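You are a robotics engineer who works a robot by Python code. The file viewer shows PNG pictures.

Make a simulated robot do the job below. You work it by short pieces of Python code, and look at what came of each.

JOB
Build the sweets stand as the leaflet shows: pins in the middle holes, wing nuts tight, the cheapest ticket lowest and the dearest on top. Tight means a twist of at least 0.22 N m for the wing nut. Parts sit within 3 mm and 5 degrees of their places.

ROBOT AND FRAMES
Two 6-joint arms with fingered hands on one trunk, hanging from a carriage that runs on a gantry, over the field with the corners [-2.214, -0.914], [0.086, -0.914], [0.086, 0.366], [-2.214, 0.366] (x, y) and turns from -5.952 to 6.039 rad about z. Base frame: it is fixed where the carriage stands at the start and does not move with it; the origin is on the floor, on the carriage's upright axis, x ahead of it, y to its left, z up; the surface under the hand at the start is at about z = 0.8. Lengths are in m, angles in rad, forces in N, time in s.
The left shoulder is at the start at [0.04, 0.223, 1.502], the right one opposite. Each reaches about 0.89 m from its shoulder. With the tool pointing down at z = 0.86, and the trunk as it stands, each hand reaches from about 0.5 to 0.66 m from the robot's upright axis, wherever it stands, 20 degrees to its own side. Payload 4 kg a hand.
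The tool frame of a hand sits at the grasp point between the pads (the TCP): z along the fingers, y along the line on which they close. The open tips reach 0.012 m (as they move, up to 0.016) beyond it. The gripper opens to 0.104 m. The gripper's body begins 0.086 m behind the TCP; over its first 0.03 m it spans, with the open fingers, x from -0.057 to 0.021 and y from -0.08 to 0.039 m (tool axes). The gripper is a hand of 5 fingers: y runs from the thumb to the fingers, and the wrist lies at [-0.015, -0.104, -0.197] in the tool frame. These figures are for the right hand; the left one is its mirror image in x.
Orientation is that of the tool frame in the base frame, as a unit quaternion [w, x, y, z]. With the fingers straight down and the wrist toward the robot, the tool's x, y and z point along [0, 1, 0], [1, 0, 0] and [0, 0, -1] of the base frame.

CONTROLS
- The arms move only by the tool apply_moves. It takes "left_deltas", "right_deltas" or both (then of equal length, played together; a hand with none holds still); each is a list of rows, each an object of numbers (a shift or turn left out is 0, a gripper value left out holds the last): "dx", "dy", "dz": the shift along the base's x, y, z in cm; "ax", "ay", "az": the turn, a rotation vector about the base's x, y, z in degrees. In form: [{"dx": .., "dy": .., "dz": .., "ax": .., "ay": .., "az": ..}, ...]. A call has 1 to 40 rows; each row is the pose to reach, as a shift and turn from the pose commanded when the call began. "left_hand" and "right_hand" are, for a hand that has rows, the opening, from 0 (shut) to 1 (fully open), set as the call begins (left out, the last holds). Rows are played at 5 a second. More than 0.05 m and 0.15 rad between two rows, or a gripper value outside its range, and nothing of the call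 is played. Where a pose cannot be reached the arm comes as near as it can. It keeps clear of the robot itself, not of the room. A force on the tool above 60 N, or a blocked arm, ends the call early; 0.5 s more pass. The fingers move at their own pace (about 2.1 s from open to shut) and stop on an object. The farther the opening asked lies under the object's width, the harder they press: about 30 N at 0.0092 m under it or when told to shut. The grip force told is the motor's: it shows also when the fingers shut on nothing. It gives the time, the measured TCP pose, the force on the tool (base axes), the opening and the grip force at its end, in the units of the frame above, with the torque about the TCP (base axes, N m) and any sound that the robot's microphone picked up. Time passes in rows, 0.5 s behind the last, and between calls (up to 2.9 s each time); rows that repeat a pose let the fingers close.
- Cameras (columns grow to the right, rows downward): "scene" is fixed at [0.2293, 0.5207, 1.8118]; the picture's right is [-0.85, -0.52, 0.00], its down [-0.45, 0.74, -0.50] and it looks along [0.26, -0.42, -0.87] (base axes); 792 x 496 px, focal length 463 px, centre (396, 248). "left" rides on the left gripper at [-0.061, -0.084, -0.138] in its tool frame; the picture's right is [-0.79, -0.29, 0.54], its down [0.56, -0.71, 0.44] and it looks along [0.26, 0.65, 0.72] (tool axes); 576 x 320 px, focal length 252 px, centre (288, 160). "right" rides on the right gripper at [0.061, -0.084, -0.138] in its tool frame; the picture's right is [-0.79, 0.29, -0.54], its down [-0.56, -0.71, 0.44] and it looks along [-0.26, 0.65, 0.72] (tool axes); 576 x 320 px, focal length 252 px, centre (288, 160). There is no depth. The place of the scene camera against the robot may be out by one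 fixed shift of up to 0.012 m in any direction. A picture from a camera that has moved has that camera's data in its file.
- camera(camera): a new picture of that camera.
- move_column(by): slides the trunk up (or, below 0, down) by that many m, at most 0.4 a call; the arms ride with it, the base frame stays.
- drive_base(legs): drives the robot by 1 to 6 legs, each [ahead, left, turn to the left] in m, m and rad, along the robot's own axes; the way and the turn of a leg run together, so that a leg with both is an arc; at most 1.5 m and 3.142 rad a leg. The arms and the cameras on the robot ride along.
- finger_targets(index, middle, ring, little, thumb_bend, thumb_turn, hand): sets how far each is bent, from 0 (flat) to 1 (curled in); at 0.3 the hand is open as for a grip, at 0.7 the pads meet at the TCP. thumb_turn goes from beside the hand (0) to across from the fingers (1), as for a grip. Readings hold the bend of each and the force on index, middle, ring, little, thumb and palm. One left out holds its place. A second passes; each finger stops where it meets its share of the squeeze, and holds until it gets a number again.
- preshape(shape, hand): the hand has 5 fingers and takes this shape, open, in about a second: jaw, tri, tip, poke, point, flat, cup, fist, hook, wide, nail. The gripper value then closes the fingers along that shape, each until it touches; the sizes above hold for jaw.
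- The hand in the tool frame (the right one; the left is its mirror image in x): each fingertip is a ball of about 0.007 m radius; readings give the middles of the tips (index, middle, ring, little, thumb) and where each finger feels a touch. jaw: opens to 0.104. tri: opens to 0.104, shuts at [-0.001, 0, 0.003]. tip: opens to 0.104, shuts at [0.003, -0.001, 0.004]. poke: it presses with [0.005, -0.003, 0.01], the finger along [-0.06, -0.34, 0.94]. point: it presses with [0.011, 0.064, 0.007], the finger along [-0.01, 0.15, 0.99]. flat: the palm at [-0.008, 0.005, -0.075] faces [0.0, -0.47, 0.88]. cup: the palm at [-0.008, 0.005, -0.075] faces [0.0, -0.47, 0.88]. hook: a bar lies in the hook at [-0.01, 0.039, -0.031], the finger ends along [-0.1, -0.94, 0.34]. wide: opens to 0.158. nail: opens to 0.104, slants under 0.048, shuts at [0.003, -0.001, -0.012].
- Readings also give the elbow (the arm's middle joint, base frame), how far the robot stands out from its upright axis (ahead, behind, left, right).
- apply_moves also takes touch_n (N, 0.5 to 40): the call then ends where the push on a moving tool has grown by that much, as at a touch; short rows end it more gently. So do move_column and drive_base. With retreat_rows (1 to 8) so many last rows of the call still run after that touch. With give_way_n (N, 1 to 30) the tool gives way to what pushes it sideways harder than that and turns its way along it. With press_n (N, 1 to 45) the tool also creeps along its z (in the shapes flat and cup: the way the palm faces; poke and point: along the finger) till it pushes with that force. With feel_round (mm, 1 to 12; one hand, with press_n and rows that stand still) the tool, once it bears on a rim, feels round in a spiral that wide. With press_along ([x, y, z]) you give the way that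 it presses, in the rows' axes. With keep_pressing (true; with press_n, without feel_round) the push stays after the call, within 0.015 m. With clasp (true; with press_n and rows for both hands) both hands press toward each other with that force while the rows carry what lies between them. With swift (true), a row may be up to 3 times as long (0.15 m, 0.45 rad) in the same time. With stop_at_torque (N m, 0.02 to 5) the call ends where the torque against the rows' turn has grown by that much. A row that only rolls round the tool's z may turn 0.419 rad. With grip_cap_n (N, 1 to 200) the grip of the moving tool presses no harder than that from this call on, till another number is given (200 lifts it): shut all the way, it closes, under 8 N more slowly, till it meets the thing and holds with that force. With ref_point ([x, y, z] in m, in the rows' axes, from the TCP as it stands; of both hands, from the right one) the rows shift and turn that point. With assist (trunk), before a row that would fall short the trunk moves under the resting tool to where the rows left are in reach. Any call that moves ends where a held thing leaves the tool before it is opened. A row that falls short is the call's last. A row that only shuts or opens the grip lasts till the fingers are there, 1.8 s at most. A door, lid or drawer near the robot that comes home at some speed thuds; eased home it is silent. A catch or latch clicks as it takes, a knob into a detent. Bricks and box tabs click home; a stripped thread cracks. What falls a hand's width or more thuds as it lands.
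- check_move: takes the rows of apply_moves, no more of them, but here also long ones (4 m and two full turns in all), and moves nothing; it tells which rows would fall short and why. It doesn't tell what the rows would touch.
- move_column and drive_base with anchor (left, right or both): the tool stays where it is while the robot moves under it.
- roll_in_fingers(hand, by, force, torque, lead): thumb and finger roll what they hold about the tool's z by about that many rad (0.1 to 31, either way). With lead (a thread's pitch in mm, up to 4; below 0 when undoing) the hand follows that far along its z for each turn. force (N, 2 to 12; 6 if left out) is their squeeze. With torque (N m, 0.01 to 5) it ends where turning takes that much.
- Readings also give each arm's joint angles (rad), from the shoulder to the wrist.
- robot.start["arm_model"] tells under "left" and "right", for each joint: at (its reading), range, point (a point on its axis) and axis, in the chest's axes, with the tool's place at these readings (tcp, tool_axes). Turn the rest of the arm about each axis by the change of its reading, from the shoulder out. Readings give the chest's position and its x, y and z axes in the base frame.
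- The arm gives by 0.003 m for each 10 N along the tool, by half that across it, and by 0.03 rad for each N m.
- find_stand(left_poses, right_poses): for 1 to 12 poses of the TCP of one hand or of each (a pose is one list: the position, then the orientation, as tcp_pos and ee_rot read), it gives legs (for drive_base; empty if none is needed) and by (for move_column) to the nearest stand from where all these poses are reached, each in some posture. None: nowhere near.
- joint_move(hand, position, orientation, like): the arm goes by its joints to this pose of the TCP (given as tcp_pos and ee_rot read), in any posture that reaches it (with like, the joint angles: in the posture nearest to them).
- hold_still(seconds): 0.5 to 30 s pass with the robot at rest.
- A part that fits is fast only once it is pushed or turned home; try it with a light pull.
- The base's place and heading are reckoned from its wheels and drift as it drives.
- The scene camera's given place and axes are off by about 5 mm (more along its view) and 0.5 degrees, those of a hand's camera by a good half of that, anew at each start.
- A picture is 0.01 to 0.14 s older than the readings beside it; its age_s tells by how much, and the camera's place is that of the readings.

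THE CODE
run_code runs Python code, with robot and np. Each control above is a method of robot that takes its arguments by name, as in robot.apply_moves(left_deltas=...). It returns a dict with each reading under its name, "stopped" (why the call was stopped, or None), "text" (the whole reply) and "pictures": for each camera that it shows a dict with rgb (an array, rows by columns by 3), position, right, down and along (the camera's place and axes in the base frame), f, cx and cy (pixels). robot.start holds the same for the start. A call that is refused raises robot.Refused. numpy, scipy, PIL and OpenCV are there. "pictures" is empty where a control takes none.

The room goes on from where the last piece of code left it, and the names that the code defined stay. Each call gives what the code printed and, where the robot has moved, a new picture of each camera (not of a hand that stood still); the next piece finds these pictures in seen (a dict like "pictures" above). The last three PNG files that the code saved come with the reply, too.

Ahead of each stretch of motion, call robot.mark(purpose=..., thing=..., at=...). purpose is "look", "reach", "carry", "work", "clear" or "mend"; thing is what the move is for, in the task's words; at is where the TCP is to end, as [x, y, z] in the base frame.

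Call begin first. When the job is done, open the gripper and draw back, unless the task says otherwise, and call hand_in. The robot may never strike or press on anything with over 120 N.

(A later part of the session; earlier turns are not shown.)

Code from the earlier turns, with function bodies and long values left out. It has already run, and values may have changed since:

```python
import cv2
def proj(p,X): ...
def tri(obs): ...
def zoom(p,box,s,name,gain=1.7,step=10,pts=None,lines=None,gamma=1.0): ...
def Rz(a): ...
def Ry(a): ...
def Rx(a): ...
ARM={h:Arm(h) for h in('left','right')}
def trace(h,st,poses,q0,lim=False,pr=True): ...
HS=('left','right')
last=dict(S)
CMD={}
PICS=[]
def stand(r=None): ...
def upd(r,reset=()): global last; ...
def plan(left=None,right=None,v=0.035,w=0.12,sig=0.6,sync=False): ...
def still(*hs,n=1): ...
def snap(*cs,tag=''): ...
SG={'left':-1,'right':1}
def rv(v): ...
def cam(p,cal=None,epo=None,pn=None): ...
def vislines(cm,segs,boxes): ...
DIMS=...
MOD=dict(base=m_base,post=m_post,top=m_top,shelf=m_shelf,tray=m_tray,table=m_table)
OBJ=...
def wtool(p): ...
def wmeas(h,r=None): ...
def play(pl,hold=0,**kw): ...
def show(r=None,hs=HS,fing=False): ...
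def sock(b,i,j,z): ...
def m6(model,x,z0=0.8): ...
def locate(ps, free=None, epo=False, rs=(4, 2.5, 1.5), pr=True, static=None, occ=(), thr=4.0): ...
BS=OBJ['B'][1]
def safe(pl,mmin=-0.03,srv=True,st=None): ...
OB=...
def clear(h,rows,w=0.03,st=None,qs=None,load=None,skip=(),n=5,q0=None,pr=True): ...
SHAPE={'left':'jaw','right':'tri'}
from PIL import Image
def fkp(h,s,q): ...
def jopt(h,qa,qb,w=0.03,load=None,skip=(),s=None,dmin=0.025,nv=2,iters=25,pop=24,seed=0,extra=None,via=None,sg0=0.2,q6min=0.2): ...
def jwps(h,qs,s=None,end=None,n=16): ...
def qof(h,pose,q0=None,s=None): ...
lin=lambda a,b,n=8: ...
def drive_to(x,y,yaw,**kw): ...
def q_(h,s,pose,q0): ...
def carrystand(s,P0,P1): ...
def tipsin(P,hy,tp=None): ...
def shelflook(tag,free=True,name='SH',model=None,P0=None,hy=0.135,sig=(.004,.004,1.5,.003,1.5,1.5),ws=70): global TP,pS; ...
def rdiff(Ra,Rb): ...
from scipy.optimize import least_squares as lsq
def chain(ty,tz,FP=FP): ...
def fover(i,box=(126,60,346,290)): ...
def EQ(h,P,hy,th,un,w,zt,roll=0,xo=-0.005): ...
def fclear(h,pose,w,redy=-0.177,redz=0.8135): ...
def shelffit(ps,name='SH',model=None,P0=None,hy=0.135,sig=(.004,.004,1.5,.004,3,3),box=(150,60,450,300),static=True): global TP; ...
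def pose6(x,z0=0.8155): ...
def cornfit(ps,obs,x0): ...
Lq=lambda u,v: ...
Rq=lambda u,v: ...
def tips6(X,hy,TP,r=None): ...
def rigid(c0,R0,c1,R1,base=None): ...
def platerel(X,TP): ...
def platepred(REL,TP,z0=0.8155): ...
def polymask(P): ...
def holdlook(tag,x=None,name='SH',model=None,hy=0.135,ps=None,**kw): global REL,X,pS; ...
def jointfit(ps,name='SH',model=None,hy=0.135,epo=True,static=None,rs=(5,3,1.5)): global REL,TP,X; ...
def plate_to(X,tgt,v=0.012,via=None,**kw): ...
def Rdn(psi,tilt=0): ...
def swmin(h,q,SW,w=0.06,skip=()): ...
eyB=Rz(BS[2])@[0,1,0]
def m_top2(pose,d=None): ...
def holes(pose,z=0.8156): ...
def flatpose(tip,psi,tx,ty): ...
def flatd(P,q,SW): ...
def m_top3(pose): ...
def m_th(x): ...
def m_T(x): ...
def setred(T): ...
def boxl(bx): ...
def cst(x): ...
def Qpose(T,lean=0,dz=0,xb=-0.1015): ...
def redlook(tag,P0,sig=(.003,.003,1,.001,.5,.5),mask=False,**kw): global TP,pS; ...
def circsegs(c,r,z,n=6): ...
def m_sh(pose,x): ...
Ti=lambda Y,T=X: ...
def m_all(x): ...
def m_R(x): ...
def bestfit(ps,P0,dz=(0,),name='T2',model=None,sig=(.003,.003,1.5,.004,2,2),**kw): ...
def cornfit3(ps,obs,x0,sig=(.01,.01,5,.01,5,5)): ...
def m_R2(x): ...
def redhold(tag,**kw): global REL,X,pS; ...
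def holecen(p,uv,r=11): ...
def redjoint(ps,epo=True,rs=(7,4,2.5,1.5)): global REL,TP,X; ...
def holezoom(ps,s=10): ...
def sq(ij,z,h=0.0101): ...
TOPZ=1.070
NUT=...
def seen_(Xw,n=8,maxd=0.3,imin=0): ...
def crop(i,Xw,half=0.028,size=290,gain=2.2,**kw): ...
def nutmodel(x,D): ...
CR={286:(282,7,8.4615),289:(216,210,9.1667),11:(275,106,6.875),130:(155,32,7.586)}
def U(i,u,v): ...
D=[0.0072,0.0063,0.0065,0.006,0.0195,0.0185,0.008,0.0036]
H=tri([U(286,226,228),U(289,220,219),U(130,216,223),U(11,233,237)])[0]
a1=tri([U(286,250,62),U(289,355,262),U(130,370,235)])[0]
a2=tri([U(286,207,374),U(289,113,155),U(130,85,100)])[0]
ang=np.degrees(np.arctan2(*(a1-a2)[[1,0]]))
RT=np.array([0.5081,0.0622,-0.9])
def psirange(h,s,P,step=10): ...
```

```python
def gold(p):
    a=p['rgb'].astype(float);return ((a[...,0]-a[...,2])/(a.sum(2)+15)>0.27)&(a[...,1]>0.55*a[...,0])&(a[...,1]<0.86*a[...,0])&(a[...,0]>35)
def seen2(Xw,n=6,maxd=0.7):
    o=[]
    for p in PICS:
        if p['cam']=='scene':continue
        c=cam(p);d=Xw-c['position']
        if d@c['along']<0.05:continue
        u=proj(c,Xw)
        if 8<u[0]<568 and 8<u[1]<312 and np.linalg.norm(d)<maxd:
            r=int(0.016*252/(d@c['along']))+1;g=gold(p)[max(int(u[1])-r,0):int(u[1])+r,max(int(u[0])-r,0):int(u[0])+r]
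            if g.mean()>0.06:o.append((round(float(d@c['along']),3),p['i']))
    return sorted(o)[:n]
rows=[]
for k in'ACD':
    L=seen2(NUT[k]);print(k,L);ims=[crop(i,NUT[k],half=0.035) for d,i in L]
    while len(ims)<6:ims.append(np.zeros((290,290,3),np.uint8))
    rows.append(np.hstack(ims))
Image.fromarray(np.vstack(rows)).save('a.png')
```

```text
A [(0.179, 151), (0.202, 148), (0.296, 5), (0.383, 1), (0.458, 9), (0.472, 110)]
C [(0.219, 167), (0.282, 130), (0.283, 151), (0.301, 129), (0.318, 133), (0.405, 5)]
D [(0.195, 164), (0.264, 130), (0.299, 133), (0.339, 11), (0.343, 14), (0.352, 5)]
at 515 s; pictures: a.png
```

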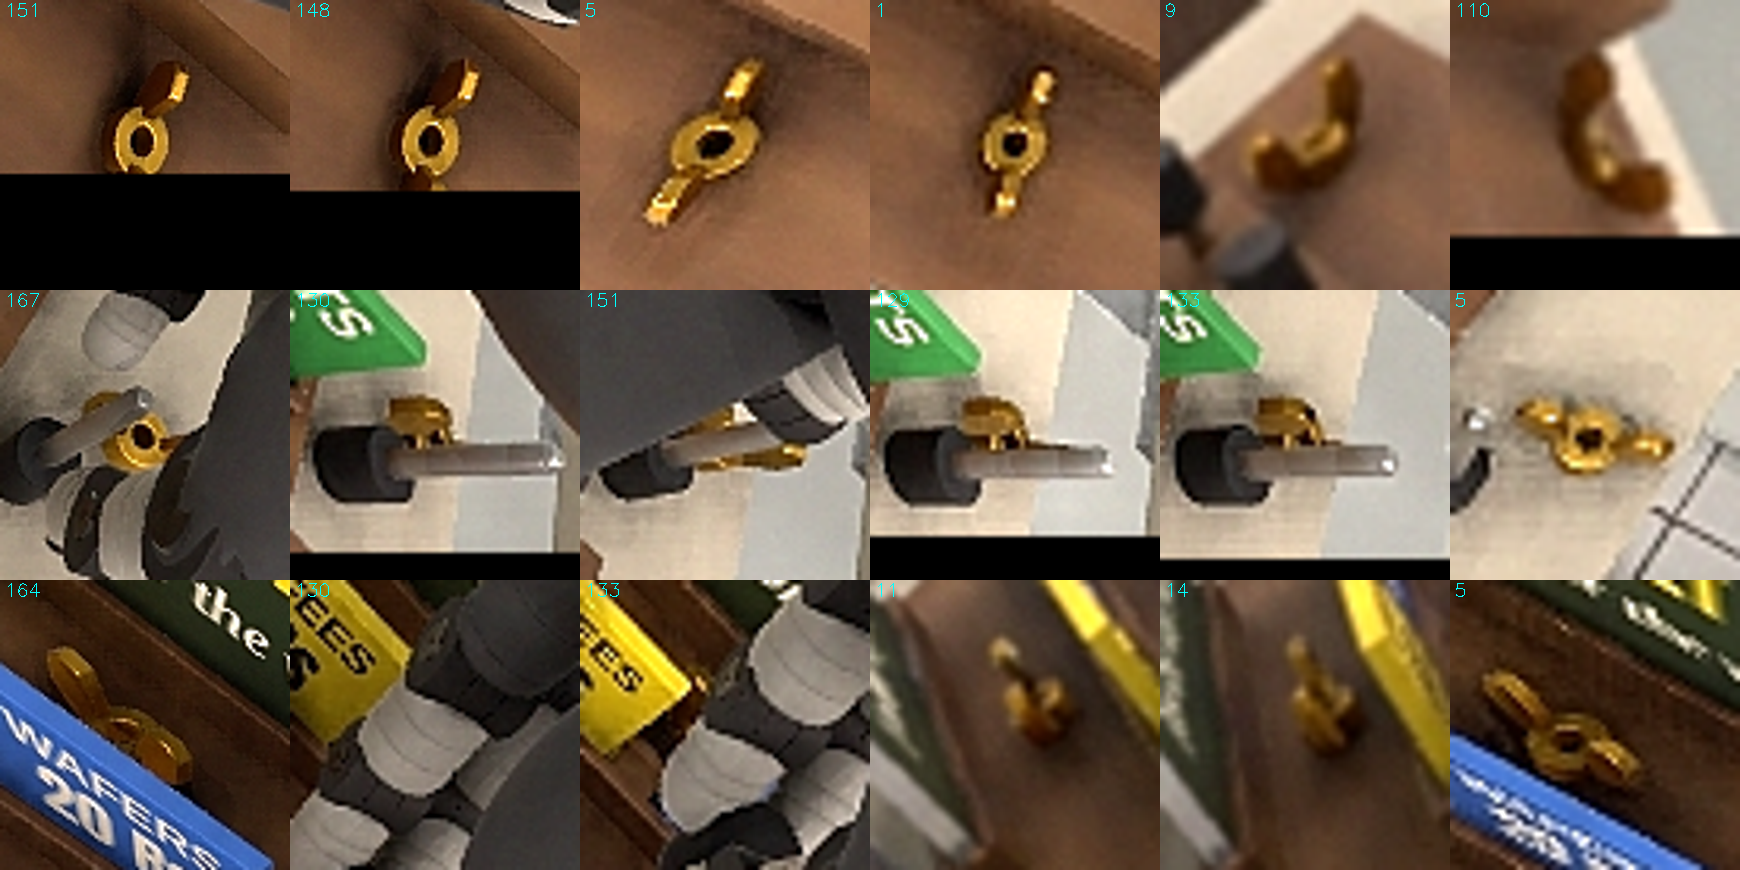

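```python
def nutparts():
    a=np.linspace(0,2*np.pi,20,endpoint=False)
    hub=np.vstack([np.c_[0.0071*np.cos(a),0.0071*np.sin(a),np.full(20,z)] for z in(0.0003,0.0078)])
    W=[(0.006,0.002),(0.015,0.0075),(0.018,0.011),(0.018,0.0155),(0.0155,0.0185),(0.011,0.018),(0.0072,0.013),(0.006,0.008)]
    return [hub]+[np.array([[s*r,y,z] for r,z in W for y in(-0.0019,0.0019)]) for s in(1,-1)]
NP_=nutparts()
def goldmap(p):
    a=cv2.GaussianBlur(p['rgb'].astype(np.float32),(0,0),0.5);f=(a[...,1]-a[...,2])/(a.sum(2)+12)
    return np.clip((f-0.13)/0.10,0,1)*np.clip((0.93-a[...,1]/(a[...,0]+1))/0.06,0,1)
def nutrender(c,o,R,box,ss=4):
    m=np.zeros(((box[3]-box[1])*ss,(box[2]-box[0])*ss),np.uint8)
    for P in NP_:
        u=(proj(c,o+P@R.T)-box[:2])*ss-0.5;cv2.fillConvexPoly(m,cv2.convexHull(np.round(u*16).astype(np.int32)),255,cv2.LINE_AA,4)
    return cv2.GaussianBlur(cv2.resize(m.astype(np.float32)/255,None,fx=1/ss,fy=1/ss,interpolation=cv2.INTER_AREA),(0,0),0.7)
def nutpose(x):return np.array(x[:3]),Rz(x[3])@Ry(x[5])@Rx(x[4])
def nutfit(ps,x0,sig,scan=False,occl=None,pr=True,name='a.png',hole=True):
    x0=np.array(x0,float);sig=np.array(sig,float);V=[]
    for k,p in enumerate(ps):
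        c=cam(p);ctr=x0[:3]+[0,0,0.009];u=proj(c,ctr);r=int(0.032*c['f']/((ctr-c['position'])@c['along']));box=np.array([max(int(u[0])-r,0),max(int(u[1])-r,0),min(int(u[0])+r,p['rgb'].shape[1]),min(int(u[1])+r,p['rgb'].shape[0])])
        g=goldmap(p)[box[1]:box[3],box[0]:box[2]];w=np.ones_like(g) if occl is None else 1-occl(p)[box[1]:box[3],box[0]:box[2]]*(g<0.3)
        V.append((c,box,g,w))
    def res(x,bl=0):
        o,R=nutpose(x);out=[]
        for c,box,g,w in V:
            d=(nutrender(c,o,R,box)-g)*w
            if hole:
                m=np.zeros(d.shape,np.uint8);a=np.linspace(0,6.28,12);cv2.fillConvexPoly(m,np.round(proj(c,o+np.c_[.004*np.cos(a),.004*np.sin(a),np.full(12,.008)]@R.T)-box[:2]-0.5).astype(np.int32),1);d=d*(1-m)
            out.append((cv2.GaussianBlur(d,(0,0),bl) if bl else d).ravel())
        return np.r_[np.concatenate(out),(x-x0)/sig*0.7]
    x=x0.copy()
    if scan:
        best=[]
        for a in range(0,180,20):
            y=x0.copy();y[3]=a;x0[3]=a;s=lsq(lambda z:res(y+z*sig,2.5),np.zeros(6),diff_step=None,jac=lambda z:numj(lambda t:res(y+t*sig,2.5),z,sig),max_nfev=6);best.append((s.cost,y+s.x*sig))
        x=min(best,key=lambda b:b[0])[1];x0[3]=x[3]
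    for bl in(2.5,1,0):
        y=x.copy();s=lsq(lambda z:res(y+z*sig,bl),np.zeros(6),jac=lambda z:numj(lambda t:res(y+t*sig,bl),z,sig),max_nfev=10);x=y+s.x*sig
    o,R=nutpose(x);ims=[]
    for (c,box,g,w),p in zip(V,ps):
        sc=420/max(box[2]-box[0],box[3]-box[1]);L=[]
        im=zoom(c,box,sc,None,step=0,gain=2.2,pts=[o+R@[0,0,.008]])
        for P in NP_:cv2.polylines(im,[cv2.convexHull(np.round(((proj(c,o+P@R.T)-box[:2])*sc-0.5)*16).astype(np.int32))],True,(0,255,0),1,cv2.LINE_AA,4)
        t=np.zeros((420,420,3),np.uint8);t[:im.shape[0],:im.shape[1]]=im[:420,:420];ims.append(t)
    if name:Image.fromarray(np.hstack(ims)).save(name)
    if pr:print('nut',np.round(x,4),'cost %.1f'%s.cost)
    return x,np.hstack(ims)
def numj(f,z,sig):
    st=np.array([.0003,.0003,.0003,1.5,1.5,1.5]);f0=f(z);J=[]
    for i in range(len(z)):
        h=min(st[i]/sig[i],1.0);e=np.zeros(len(z));e[i]=h;J.append((f(z+e)-f(z-e))/(2*h))
    return np.array(J).T
FLAT=[.004,.004,1e-5,30,1e-3,1e-3];NX={};ims=[]
for k,ids,z in(('A',(151,148,5,1),0.808),('B',(286,289,130,141),0.8007),('C',(5,1),0.8007),('D',(164,5,11),0.808)):
    NX[k],im=nutfit([PICS[i] for i in ids],[*NUT[k][:2],z,0,0,0],FLAT,scan=True,name=None);t=np.zeros((420,1680,3),np.uint8);t[:,:im.shape[1]]=im;ims.append(t)
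Image.fromarray(np.vstack(ims)).resize((1260,1260)).save('a.png')
```

```text
nut [ 0.4469 -0.4343  0.808  10.1824 -0.      0.    ] cost 156.7
nut [  0.5578  -0.1761   0.8007 119.7056   0.      -0.    ] cost 54.3
nut [  0.5724  -0.5256   0.8007 107.1915  -0.      -0.    ] cost 30.5
nut [ 0.5707 -0.333   0.808  86.3969  0.     -0.    ] cost 245.0
at 515 s; pictures: a.png
```

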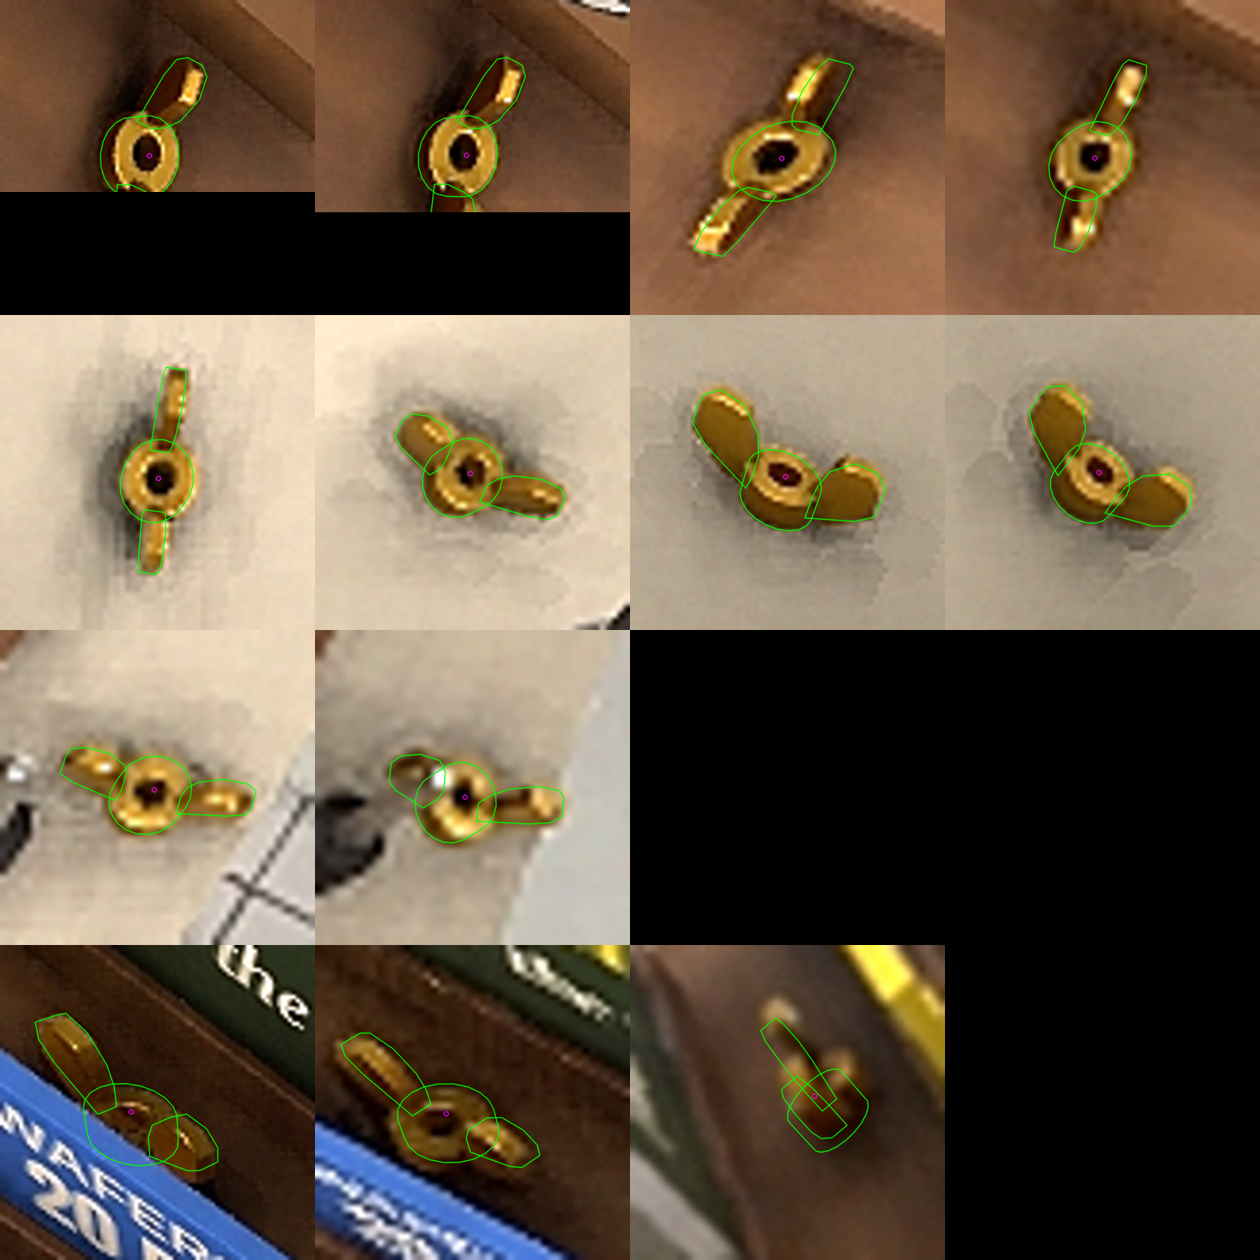

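```python
SKW=8.9
def nutgrip(h,o,ang,dz=0.0125):
    # tool pose that pinches the wing tips of a nut whose foot is at o; ang: direction from thumb to finger
    R=Rdn(ang-SKW*SG[h]);return (np.array(o[:3])+[0,0,dz]-R@np.array([0.0036*SG[h],0,0.0036]),R)
print(SG)
SH0=dict(SHAPE);SHAPE['right']='tip';SHAPE['left']='tip'
sW=[0.0,0.02,1.62,np.radians(27.5)];PF=sock(BS,1,-1,1.099)
for s in([0.0,0.02,1.62,np.radians(27.5)],[-0.01,0.02,1.62,np.radians(30)],[-0.02,0.0,1.62,np.radians(33)]):print(psirange('right',s,PF,5))
for zt in(1.36,1.33):
    s=[sW[0]-0.01,sW[1],zt,np.radians(30)];P=nutgrip('right',NX['B'],NX['B'][3]);q=q_('right',s,P,[0.7,0.5,0,0.8,0.9,-1.5,-1.5]);print(zt,q)
    if q is not None:clear('right',[P],0.05,st=s,qs=[q],skip=('table',))
SHAPE.update(SH0)
```

```text
{'left': -1, 'right': 1}
[(120, [0.6, 0.3, 0.0, 1.0, 0.8, -2.0, -2.1]), (-140, [0.5, -0.0, 0.0, 0.9, -0.4, -2.0, 2.4])]
[(120, [0.6, 0.3, 0.0, 1.0, 0.8, -2.0, -2.2]), (-140, [0.5, 0.0, 0.0, 1.0, -0.4, -2.0, 2.4])]
[(120, [0.6, 0.3, 0.0, 0.9, 0.8, -2.0, -2.2]), (-140, [0.5, 0.0, 0.0, 1.0, -0.4, -1.9, 2.4])]
1.36 [ 0.1469  0.6769  0.      1.2848  1.3172 -1.5198 -1.6316]
  clear right tray-hand24 25mm@0; tickets-hand27 34mm@0; sign-hand28 38mm@0; pinFR-hand23 42mm@0; post1-1-hand21 46mm@0
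1.33 [ 0.11    0.7374  0.      1.3967  1.3777 -1.529  -1.5476]
  clear right tray-hand24 25mm@0; tickets-hand27 34mm@0; sign-hand28 38mm@0; pinFR-hand23 42mm@0; post1-1-hand21 46mm@0
at 515 s; pictures: none, as the robot has not moved
```

```python
for h in HS:CMD[h]=wmeas(h)
S0=stand();sW=[-0.01,0.02,S0[2],np.radians(30)]
PB=nutgrip('right',NX['B'],NX['B'][3]);print(q_('right',sW,PB,[0.3,0.6,0,1.0,1.3,-1.5,-1.6]))
pre=(PB[0]+[-0.02,-0.03,0.14],PB[1]);qpre=q_('right',sW,pre,[0.3,0.6,0,1.0,1.3,-1.5,-1.6]);print(np.round(qpre,2),fkp('right',S0,qpre)[0],swmin('right',qpre,lin(S0,sW,14),0.104))
outL=(CMD['left'][0]+0.045*eyB+[0,0,0.004],CMD['left'][1]);outR=(CMD['right'][0]-0.045*eyB+[0,0,0.004],CMD['right'][1])
parkL=(outL[0]+[-0.04,0.07,0.01],outL[1]);qpl=qof('left',parkL);print(np.round(qpl,2),swmin('left',qpl,lin(S0,sW,14),0.07))
JR=jopt('right',qof('right',outR),qpre,w=0.07,iters=15,dmin=0.035)
pl=plan(left=[(*outL,0.014),(*parkL,0.02)],right=[(*outR,0.014)]+jwps('right',JR),v=0.04,w=0.15)
for h in HS:pl[h]=[CMD[h]]*4+pl[h]
safe(pl)
for h in HS:clear(h,pl[h][9:],0.065)
for h in HS:print(np.round([r[0] for r in pl[h]],3)[3::3].tolist())
```

```text
[ 0.2655  0.5687  0.      0.9757  1.205  -1.4707 -1.8393]
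[-0.07  0.98  0.    1.6   1.62 -1.41 -1.46] [ 0.2193 -0.4443  0.9568] 0.04245164977032679
[ 0.93  0.13  0.    0.99  0.31 -2.    1.58] 0.07522620900028686
  jopt right cost 0.94 len 0.48 rot 3.15 slack 0.000 margin 0.11
  left 31 rows m 0.00 |q6| 1.80 dq 0.06 end [ 0.93  0.13  0.    0.99  0.31 -2.    1.58]
  right 31 rows m 0.04 |q6| 1.42 dq 0.17 end [-0.07  0.98  0.    1.6   1.62 -1.42 -1.46]
left hand would fall short: row 30, 31 (row 30: joint 5 at its end (1 is at the shoulder); short by 0.004 m and 0.0 rad; another posture of the arm reaches the last pose; with assist the robot looks for a place from which the rows are in reach)
left fingertips at the last pose, as now bent (base frame): [[0.484, 0.311, 1.076], [0.466, 0.311, 1.077], [0.454, 0.343, 1.148], [0.439, 0.346, 1.155], [0
Traceback (most recent call last):
  File "code263", line 11, in <module>
    safe(pl)
    ~~~~^^^^
  File "code56", line 12, in safe
    if not ok:raise RuntimeError('path not safe')
              ^^^^^^^^^^^^^^^^^^^^^^^^^^^^^^^^^^^
RuntimeError: path not safe
at 515 s; pictures: scene
```

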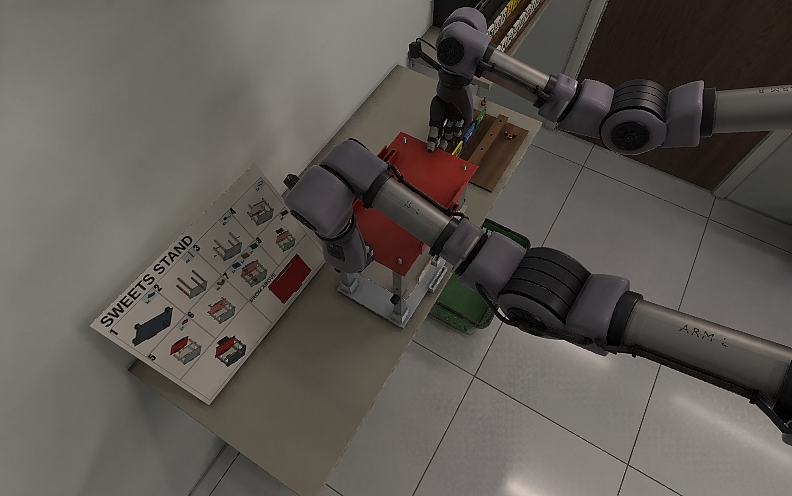

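```python
qpl=np.array([0.9,0.13,0,1.0,0.3,-1.75,1.55]);parkL=fkp('left',S0,qpl);print(parkL[0],swmin('left',qpl,lin(S0,sW,14),0.07))
pl=plan(left=[(*outL,0.014),(*parkL,0.02)],right=[(*outR,0.014)]+jwps('right',JR),v=0.04,w=0.15)
for h in HS:pl[h]=[CMD[h]]*4+pl[h]
safe(pl)
d=[clear(h,pl[h][9:],0.065) for h in HS];assert min(d)>0.012
robot.mark(purpose='clear',thing='red top',at=list(outR[0]))
r=play(pl,left_hand=0.62,right_hand=0.62);show();assert not r['stopped']
pS=snap('left','right','scene',tag='red_done')
```

```text
[0.5281 0.3027 1.0883] 0.07315690248817723
  left 31 rows m 0.12 |q6| 1.75 dq 0.06 end [ 0.9   0.13  0.    1.    0.3  -1.75  1.55]
  right 31 rows m 0.04 |q6| 1.42 dq 0.17 end [-0.07  0.98  0.    1.6   1.62 -1.42 -1.46]
  clear left redT-hand6 13mm@0; post11-hand0 41mm@0; redTs-hand24 53mm@0; post-11-hand19 54mm@0; redTl-hand24 104mm@0
  clear right redT-hand24 41mm@0; post1-1-hand24 60mm@0; post-1-1-hand24 64mm@2; redTs-hand24 90mm@0; pinFR-hand0 110mm@1
t 522.9 stopped: None | stand [-0.147  0.025  1.421  0.003]
  left [0.5277 0.3021 1.0908] [-14.   47.7  80.5] err [-0.4 -0.6  2.5] [ 0.  -0.2 -0.1] F [-0.3, -0.1, 0.1] T [-0.01, -0.03, 0.01] w 0.0657 g 0.1 q [ 0.87  0.13  0.    1.05  0.3  -1.77  1.56]
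  right [ 0.2204 -0.4461  0.9582] [ 0.1  0.1 81. ] err [ 1.1 -1.8  1.4] [-0.1  0.1 -0. ] F [0.2, 0.6, 0.4] T [0.02, -0.01, 0.02] w 0.0645 g 0.0 q [-0.06  0.98  0.    1.58  1.62 -1.43 -1.47]
   stops so far: 1, the hardest at 65 N
at 523 s; pictures: scene, right, left
```

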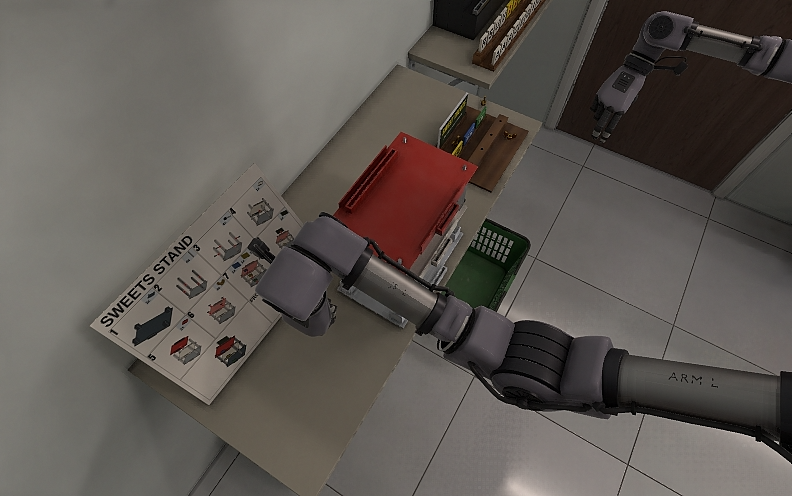

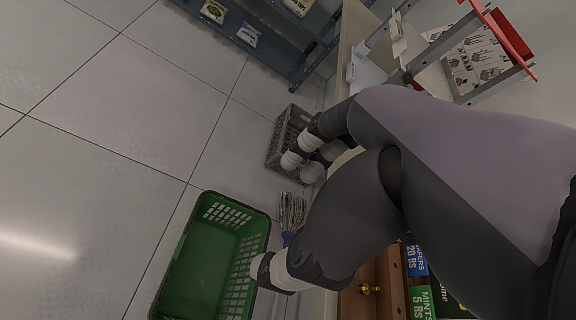

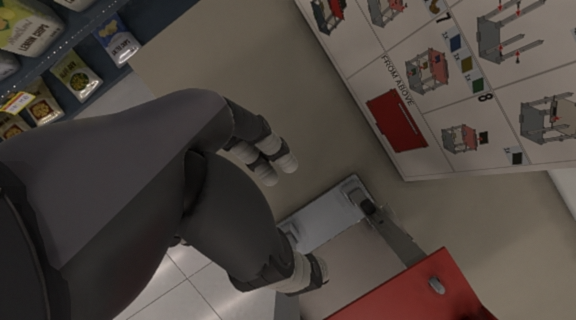

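```python
robot.mark(purpose='reach',thing='wing nut',at=list(PB[0]))
upd(robot.preshape(shape='tip',hand='right'));SHAPE['right']='tip'
m=[swmin(h,np.array(last[h+'_joint angles']),lin(stand(),sW,16),0.104 if h=='right' else 0.066) for h in HS];print(m);assert min(m)>0.03
drive_to(sW[0],sW[1],sW[3])
pS=snap('right','scene',tag='atW')
locate(pS,epo=True,rs=(9,5,2.5,1.5))
for h in HS:CMD[h]=wmeas(h)
show()
def statlines(q):
    c=cam(q);st=[MOD[o[0]](o[1],DIMS[o[0]]) for k,o in OBJ.items() if o[2]<=q['i']<=o[3]];return vislines(c,sum([list(a[0]) for a in st],[]),sum([list(a[1]) for a in st],[]))
Image.fromarray(zoom(cam(pS[0]),(0,0,576,320),2.5,None,step=0,gain=2,lines=statlines(pS[0]))).save('a.png')
```

```text
[np.float64(0.07329874859316932), np.float64(0.055878518169201016)]
t 526.0 stopped: None | stand [-0.012  0.023  1.421  0.535]
  left [0.4307 0.6015 1.0903] [-14.1  47.7 111. ] err [0. 0. 0.] [0. 0. 0.] F [-0.5, -0.1, 0.6] T [0.03, 0.03, -0.01] w 0.0657 g 0.1 q [ 0.88  0.13  0.    1.05  0.3  -1.77  1.56]
  right [ 0.5448 -0.1977  0.957 ] [  0.2   0.1 111.4] err [0. 0. 0.] [0. 0. 0.] F [0.0, 0.2, 0.1] T [0.01, -0.02, -0.03] w 0.104 g 0.1 q [-0.06  0.97  0.    1.58  1.61 -1.43 -1.47]
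   stops so far: 1, the hardest at 65 N
epo [ 0.0026  0.0002 -0.0048] r/TR:27(0.34) r/B:35(0.33) r/S11:19(0.13) r/S1-1:6(0.50) r/S-1-1:47(0.12) r/S-11:14(0.13) r/SHs:25(0.34) r/TT:49(0.30)
t 526.0 stopped: None | stand [-0.012  0.023  1.421  0.535]
  left [0.4297 0.6005 1.0903] [-14.1  47.7 111.1] err [0. 0. 0.] [0. 0. 0.] F [-0.5, -0.1, 0.6] T [0.03, 0.03, -0.01] w 0.0657 g 0.1 q [ 0.88  0.13  0.    1.05  0.3  -1.77  1.56]
  right [ 0.544  -0.1987  0.957 ] [  0.2   0.1 111.4] err [0. 0. 0.] [0. 0. 0.] F [0.0, 0.2, 0.1] T [0.01, -0.02, -0.03] w 0.104 g 0.1 q [-0.06  0.97  0.    1.58  1.61 -1.43 -1.47]
   stops so far: 1, the hardest at 65 N
at 526 s; pictures: scene, right, left, a.png
```

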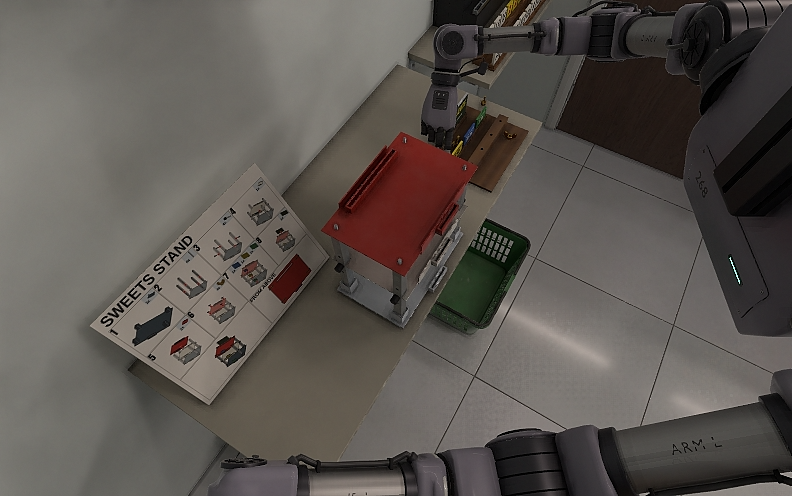

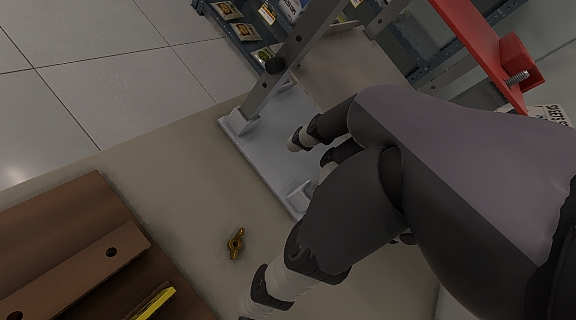

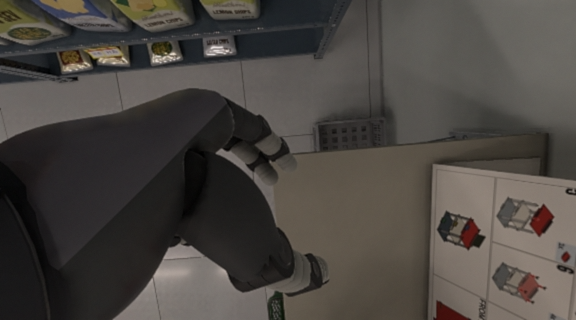

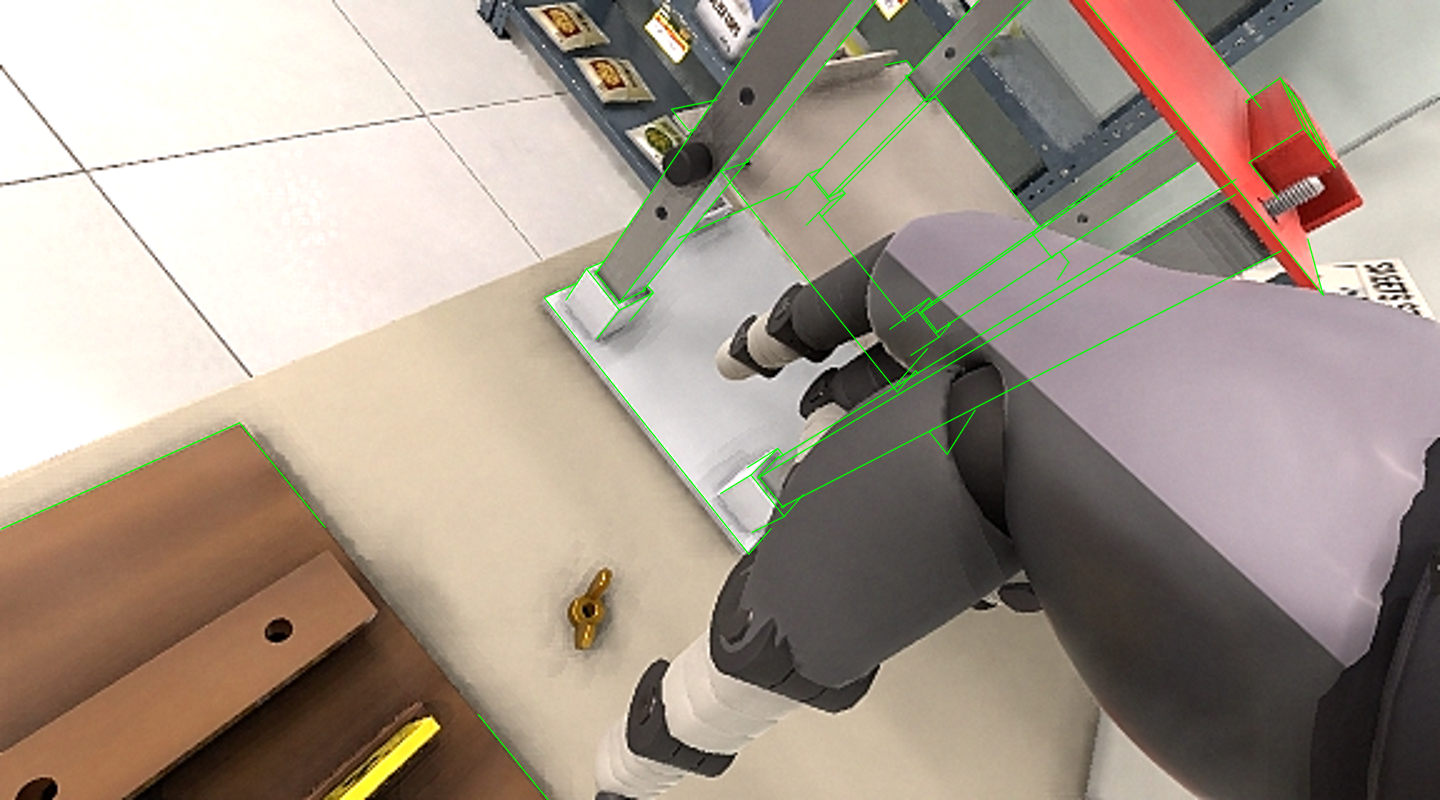

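```python
def look1(h,tag,fit=True,scene=True):
    global pS
    pS=snap(*([h,'scene'] if scene else [h]),tag=tag)
    if fit:
        try:locate(pS[:1],rs=(3,2,1.5),pr=False)
        except Exception as e:print('no edges')
    return wtool(pS[0])
def corr(h,tp,G):
    return (CMD[h][0]+G[0]-tp[0],G[1]@tp[1].T@CMD[h][1])
xb,_=nutfit(pS[:1],NX['B'],FLAT,name=None)
PB=nutgrip('right',xb,xb[3]);H=(PB[0]+[0,0,0.018],PB[1])
pl=plan(right=[(PB[0]+[-0.002,-0.003,0.06],PB[1]),(*H,0.012)],v=0.025);safe(pl);clear('right',pl['right'],0.07)
r=play(pl,right_hand=0.49,grip_cap_n=8);show(hs=['right'],fing=True)
tp=look1('right','nutB_hov');xb,_=nutfit(pS[:1],xb,FLAT)
PB=nutgrip('right',xb,xb[3]);print('to go',np.round((PB[0]-tp[0])*1000,1),rdiff(PB[1],tp[1]))
```

```text
nut [  0.5574  -0.1762   0.8007 117.4379   0.      -0.    ] cost 16.2
  right 10 rows m 0.53 |q6| 1.43 dq 0.08 end [ 0.19  0.62  0.    1.1   1.27 -1.45 -1.74]
  clear right table-hand0 23mm@9; tray-hand24 25mm@9; tickets-hand26 34mm@9; pinFR-hand22 36mm@6; sign-hand27 41mm@8
t 528.3 stopped: None | stand [-0.012  0.023  1.421  0.535]
  right [ 0.5603 -0.1761  0.8338] [  0.    0.2 108.8] err [-0.5 -1.1 -1. ] [-0.2 -0.   0.3] F [0.7, -0.4, 0.3] T [-0.02, 0.01, 0.01] w 0.0505 g 0.0 q [ 0.19  0.62  0.    1.1   1.27 -1.46 -1.74]
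    ff [0.0, 0.1, 0.0, 0.0, 0.0, 0.1] tips [[0.0076, 0.031, 0.0041], [-0.0102, -0.004, -0.0463], [-0.0265, -0.0071, -0.0546], [-0.0424, -0.0085, -0.0619], [0.0002, -0.0328, 0.0025]]
   stops so far: 1, the hardest at 65 N
nut [  0.5572  -0.1759   0.8007 117.8114   0.      -0.    ] cost 22.0
to go [ -0.4   0.1 -17.1] [0.194  0.1151 0.1892]
at 528 s; pictures: scene, right, a.png
```

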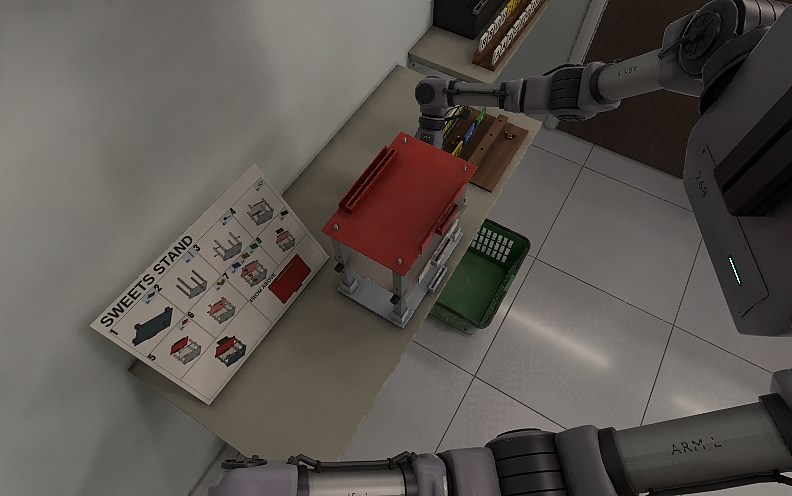

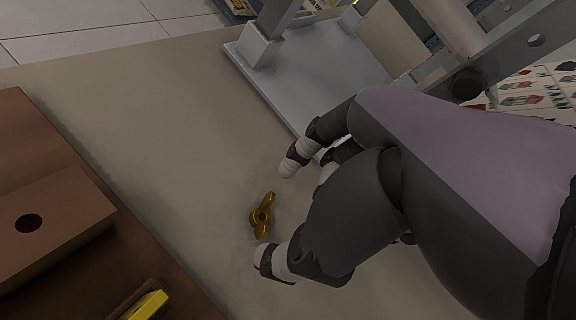

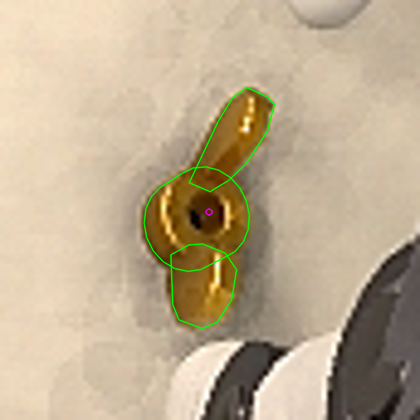

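```python
G=corr('right',tp,PB)
r=play(plan(right=[G],v=0.006));tp=look1('right','nutB_down');xb2,im1=nutfit(pS[:1],xb,FLAT,name=None)
def tipsnut(h,tp,x,idx=(0,4)):
    o,R=nutpose(x);return np.round((tp[0]+np.array(last[h+'_fingertips'])[list(idx)]@tp[1].T-o)@R*1000,1)
print('tips in nut frame',tipsnut('right',tp,xb2));show(hs=['right'])
Image.fromarray(np.hstack([im1,zoom(cam(pS[0]),(230,140,335,245),4,None,step=0,gain=2.2)])).save('a.png')
```

```text
nut [  0.5572  -0.1759   0.8007 117.7945   0.      -0.    ] cost 21.2
tips in nut frame [[ 32.8  -1.7  12.5]
 [-31.4   1.   13.8]]
t 529.8 stopped: None | stand [-0.012  0.023  1.421  0.535]
  right [ 0.5605 -0.1741  0.8181] [  0.1  -0.1 108.8] err [0.1 0.8 0.4] [-0.1  0.   0.1] F [0.2, 0.0, 0.7] T [-0.01, -0.01, 0.01] w 0.0505 g 0.1 q [ 0.24  0.59  0.    0.99  1.24 -1.44 -1.81]
   stops so far: 1, the hardest at 65 N
at 530 s; pictures: scene, right, a.png
```

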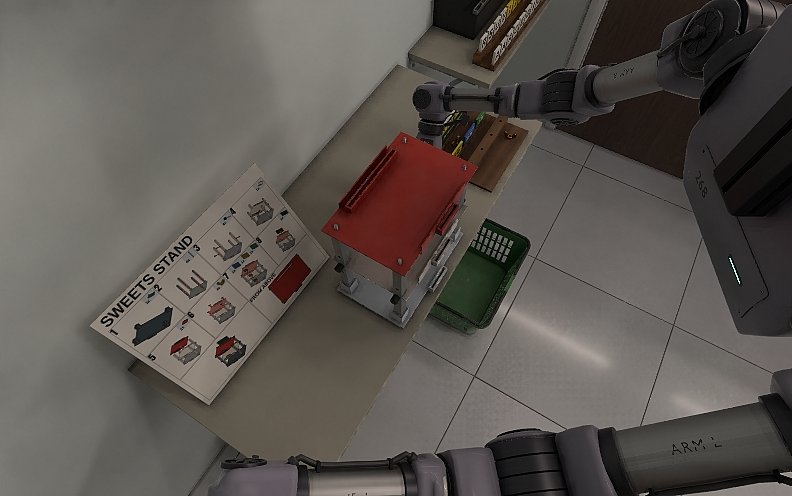

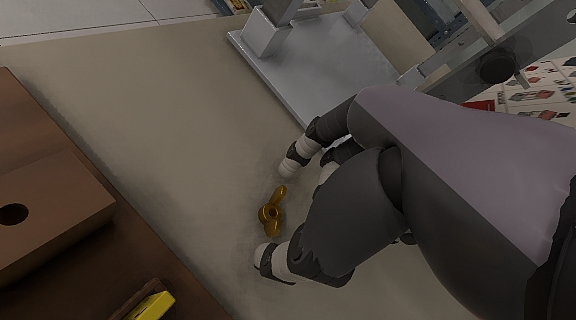

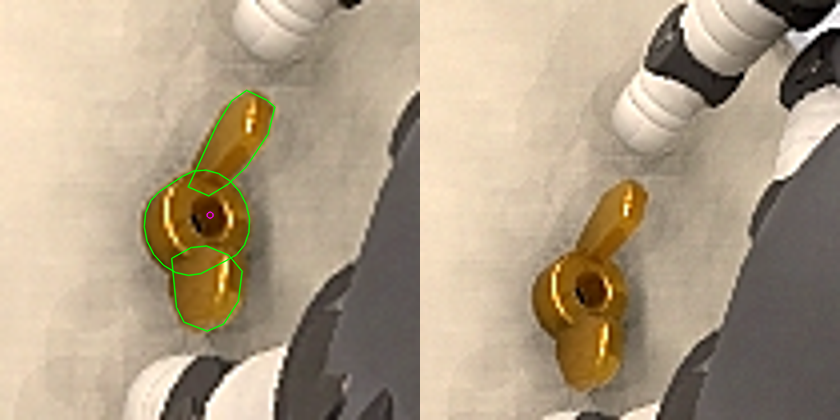

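```python
r=play(still('right',n=5),right_hand=0.0,grip_cap_n=8);show(hs=['right'],fing=True);print(last['right_touch'])
tp=look1('right','nutB_shut',scene=False)
def fingocc(p):
    a=p['rgb'].astype(float);return ((a.max(2)-a.min(2))<0.09*a.sum(2)/3+4).astype(np.float32)
xb3,im1=nutfit(pS[:1],xb2,[.002,.002,.0007,10,4,4],name=None,occl=fingocc);print(tipsnut('right',tp,xb3))
Image.fromarray(np.hstack([im1,zoom(cam(pS[0]),(230,140,335,245),4,None,step=0,gain=2.2)])).save('a.png')
```

```text
t 532.0 stopped: None | stand [-0.012  0.023  1.421  0.535]
  right [ 0.5606 -0.1744  0.8183] [  0.1  -0.1 108.8] err [0.2 0.5 0.6] [-0.1  0.   0.1] F [0.0, -0.3, 1.1] T [0.02, -0.02, 0.0] w 0.0318 g 8.2 q [ 0.24  0.59  0.    1.    1.24 -1.44 -1.81]
    ff [7.0, 0.1, 0.1, 0.0, 7.0, 0.1] tips [[0.0072, 0.0202, 0.0043], [-0.0103, -0.0042, -0.057], [-0.0264, -0.0054, -0.0652], [-0.043, -0.0084, -0.0694], [-0.0001, -0.026, 0.0039]]
   stops so far: 1, the hardest at 65 N
[[0.0052, 0.015, 0.0039], None, None, None, [0.0009, -0.0205, 0.003]]
no edges
Traceback (most recent call last):
  File "code268", line 3, in <module>
    tp=look1('right','nutB_shut',scene=False)
  File "code266", line 8, in look1
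    return wtool(pS[0])
                 ~~^^^
KeyError: 0
at 532 s; pictures: scene, right
```

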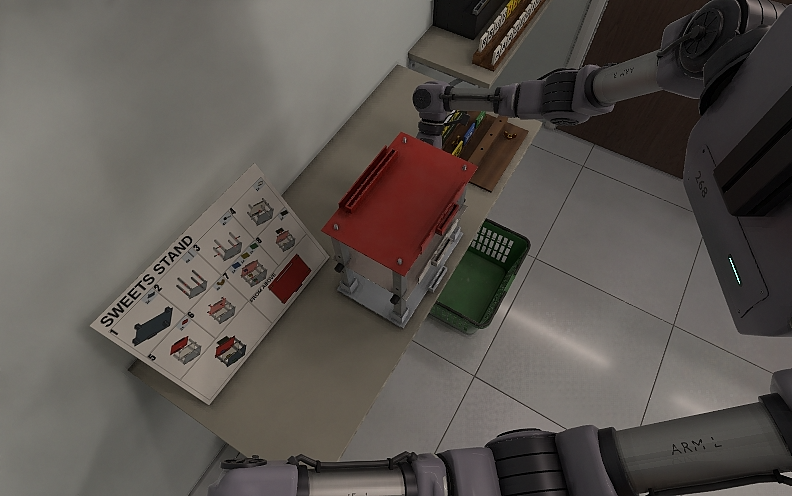

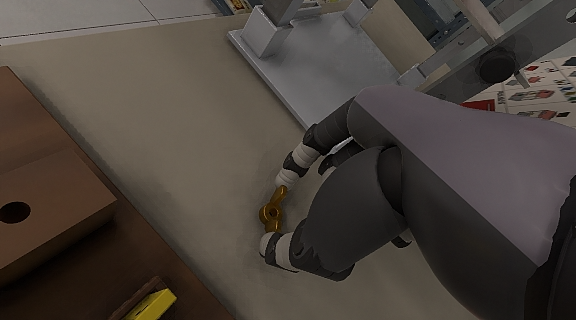

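```python
def look1(h,tag,fit=True):
    global pS
    pS=snap(h,'scene',tag=tag)
    if fit:
        try:locate(pS[:1],rs=(3,2,1.5),pr=False)
        except Exception as e:print('no edges')
    return wtool(pS[0])
tp=look1('right','nutB_shut')
def fingocc(p):
    a=p['rgb'].astype(float);return ((a.max(2)-a.min(2))<0.09*a.sum(2)/3+4).astype(np.float32)
xb3,im1=nutfit(pS[:1],xb2,[.002,.002,.0005,10,4,4],name=None,occl=fingocc);print(tipsnut('right',tp,xb3))
Image.fromarray(np.hstack([im1,zoom(cam(pS[0]),(230,140,335,245),4,None,step=0,gain=2.2)])).save('a.png')
def inhand(tp,x):
    o,R=nutpose(x);return (tp[1].T@(o-tp[0]),tp[1].T@R)
NH={'right':inhand(tp,xb3)};print(NH)
def nutat(h,o,psi):
    # tool pose that puts the held nut's foot at o, upright, with the hand at heading psi
    a,Rn=NH[h];R0=Rdn(psi);Rw=R0@Rn;z=Rw[:,2];ax=np.cross(z,[0,0,1.]);R=rv(ax)@R0;return (np.array(o)-R@a,R)
s=stand();s1=[s[0],s[1],1.62,s[3]];ST=sock(BS,1,-1,1.083)
q0=np.array(last['right_joint angles']);print(swmin('right',q0,lin(s,s1,10),0.035,('table',)))
for psi in(140,145,150):
    rows=[nutat('right',ST,a) for a in np.arange(psi,-112,-10)];qs=trace('right',s1,rows,q_('right',s1,rows[0],[0.6,0.3,0,1.0,0.8,-1.95,-2.1]),pr=False);print(psi,np.round(qs[0],2),np.round(qs[-1],2),min(ARM['right'].margin(q) for q in qs))
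clear('right',rows,0.035,st=s1,qs=qs,skip=('post1-1',))
```

```text
nut [  0.5584  -0.1767   0.8005 113.3173  -1.4987   9.7559] cost 24.5
[[ 20.1   1.7  16.1]
 [-25.9  -1.7   8.3]]
{'right': (array([ 0.0033, -0.0022,  0.0166]), array([[ 0.0788,  0.996 ,  0.041 ],
       [ 0.9818, -0.0846,  0.1703],
       [ 0.1731,  0.0268, -0.9845]]))}
0.031950879941665684
140 [ 0.72  0.38  0.    0.61  0.92 -1.9  -2.16] [ 0.56 -0.02  0.    0.77 -0.56 -1.96  2.44] 0.05132171900682003
145 [ 0.84  0.35  0.    0.39  0.8  -1.87 -2.32] [ 0.52 -0.03  0.    0.83 -0.62 -1.93  2.35] 0.07678840043565893
Traceback (most recent call last):
  File "code8", line 56, in trace
    q,e=ikw(h,st,p,R,q,lim=lim);out.append(q.copy())
        ~~~^^^^^^^^^^^^^^^^^^^^
  File "code8", line 39, in ikw
    def ikw(h,st,p,R,q0,**k):return ARM[h].ik(*toch(st,p,R),q0,**k)
                                    ~~~~~~~~~^^^^^^^^^^^^^^^^^^^^^^
  File "code8", line 27, in ik
    pp,RR,P,A=s.fk(q,True);e=np.r_[p-pp,0.3*Rot.from_matrix(R@RR.T).as_rotvec()]
              ~~~~^^^^^^^^
  File "code8", line 21, in fk
    Ri=rod(s.ax[i],q[i]-s.at[i]);t=R@(s.pt[i]-Ri@s.pt[i])+t;R=R@Ri
                   ~^^^
IndexError: too many indices for array: array is 0-dimensional, but 1 were indexed
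at 532 s; pictures: a.png
```

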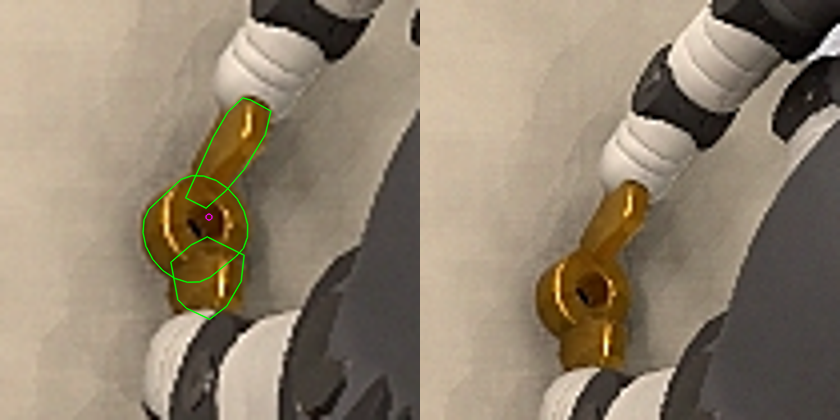

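```python
def tipocc(p):
    h=p['cam'];c=cam(p);tp=wtool(p);m=np.zeros(p['rgb'].shape[:2],np.uint8);T=np.array(p['r'][h+'_fingertips'])
    for t,d in((T[4],[0,-.011,-.012]),):
        for k,rr in((0,.0088),(1,.0105),(2,.012)):
            Y=tp[0]+tp[1]@(t+k*np.array(d));u=proj(c,Y);cv2.circle(m,(int(u[0]*16-8),int(u[1]*16-8)),int(16*rr*c['f']/((Y-c['position'])@c['along'])),1,-1,cv2.LINE_8,4)
    return m.astype(np.float32)
x6,im0=nutfit(pS[:1],xb2,[.002,.002,.0005,10,4,4],name=None,occl=tipocc);print(tipsnut('right',tp,x6))
xb3,im1=nutfit(pS[:1],xb2,FLAT,name=None,occl=tipocc);print(tipsnut('right',tp,xb3))
Image.fromarray(np.hstack([im0,im1])).save('a.png')
NH={'right':inhand(tp,xb3)};print(NH)
for psi in(140,145,150):
    rows=[nutat('right',ST,a) for a in np.arange(psi,-112,-10)];q=q_('right',s1,rows[0],[0.6,0.3,0,1.0,0.8,-1.95,-2.1])
    if q is None:continue
    qs=trace('right',s1,rows,q,pr=False);print(psi,np.round(qs[0],2),np.round(qs[-1],2),min(ARM['right'].margin(q) for q in qs))
clear('right',rows[:len(qs)],0.035,st=s1,qs=qs,skip=('post1-1',))
```

```text
nut [  0.5584  -0.1766   0.8005 114.9702  -1.5924   6.4297] cost 21.4
[[ 21.    1.1  14.9]
 [-25.5  -1.    9.8]]
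nut [  0.558   -0.1763   0.8007 118.1211   0.      -0.    ] cost 25.0
[[ 22.    0.   12.2]
 [-24.7   0.3  12.5]]
{'right': (array([ 0.0036, -0.0016,  0.0165]), array([[ 0.1634,  0.9866,  0.0014],
       [ 0.9866, -0.1634,  0.0036],
       [ 0.0038,  0.0008, -1.    ]]))}
140 [ 0.5   0.38  0.    1.06  0.91 -1.89 -1.99] [ 0.47  0.03  0.    1.01 -0.41 -1.97  2.37] 0.0373477648005045
145 [ 0.53  0.36  0.    1.01  0.86 -1.93 -2.08] [ 0.45  0.02  0.    1.04 -0.46 -1.94  2.29] 0.06533641891546704
150 [ 0.56  0.34  0.    0.97  0.81 -1.96 -2.17] [ 0.47  0.03  0.    1.01 -0.41 -1.97  2.37] 0.037347764800503835
  clear right redTs-hand0 10mm@7; redT-hand0 19mm@0; post-1-1-hand26 93mm@15; redTl-hand26 123mm@17; shelf-hand0 129mm@7
at 532 s; pictures: a.png
```

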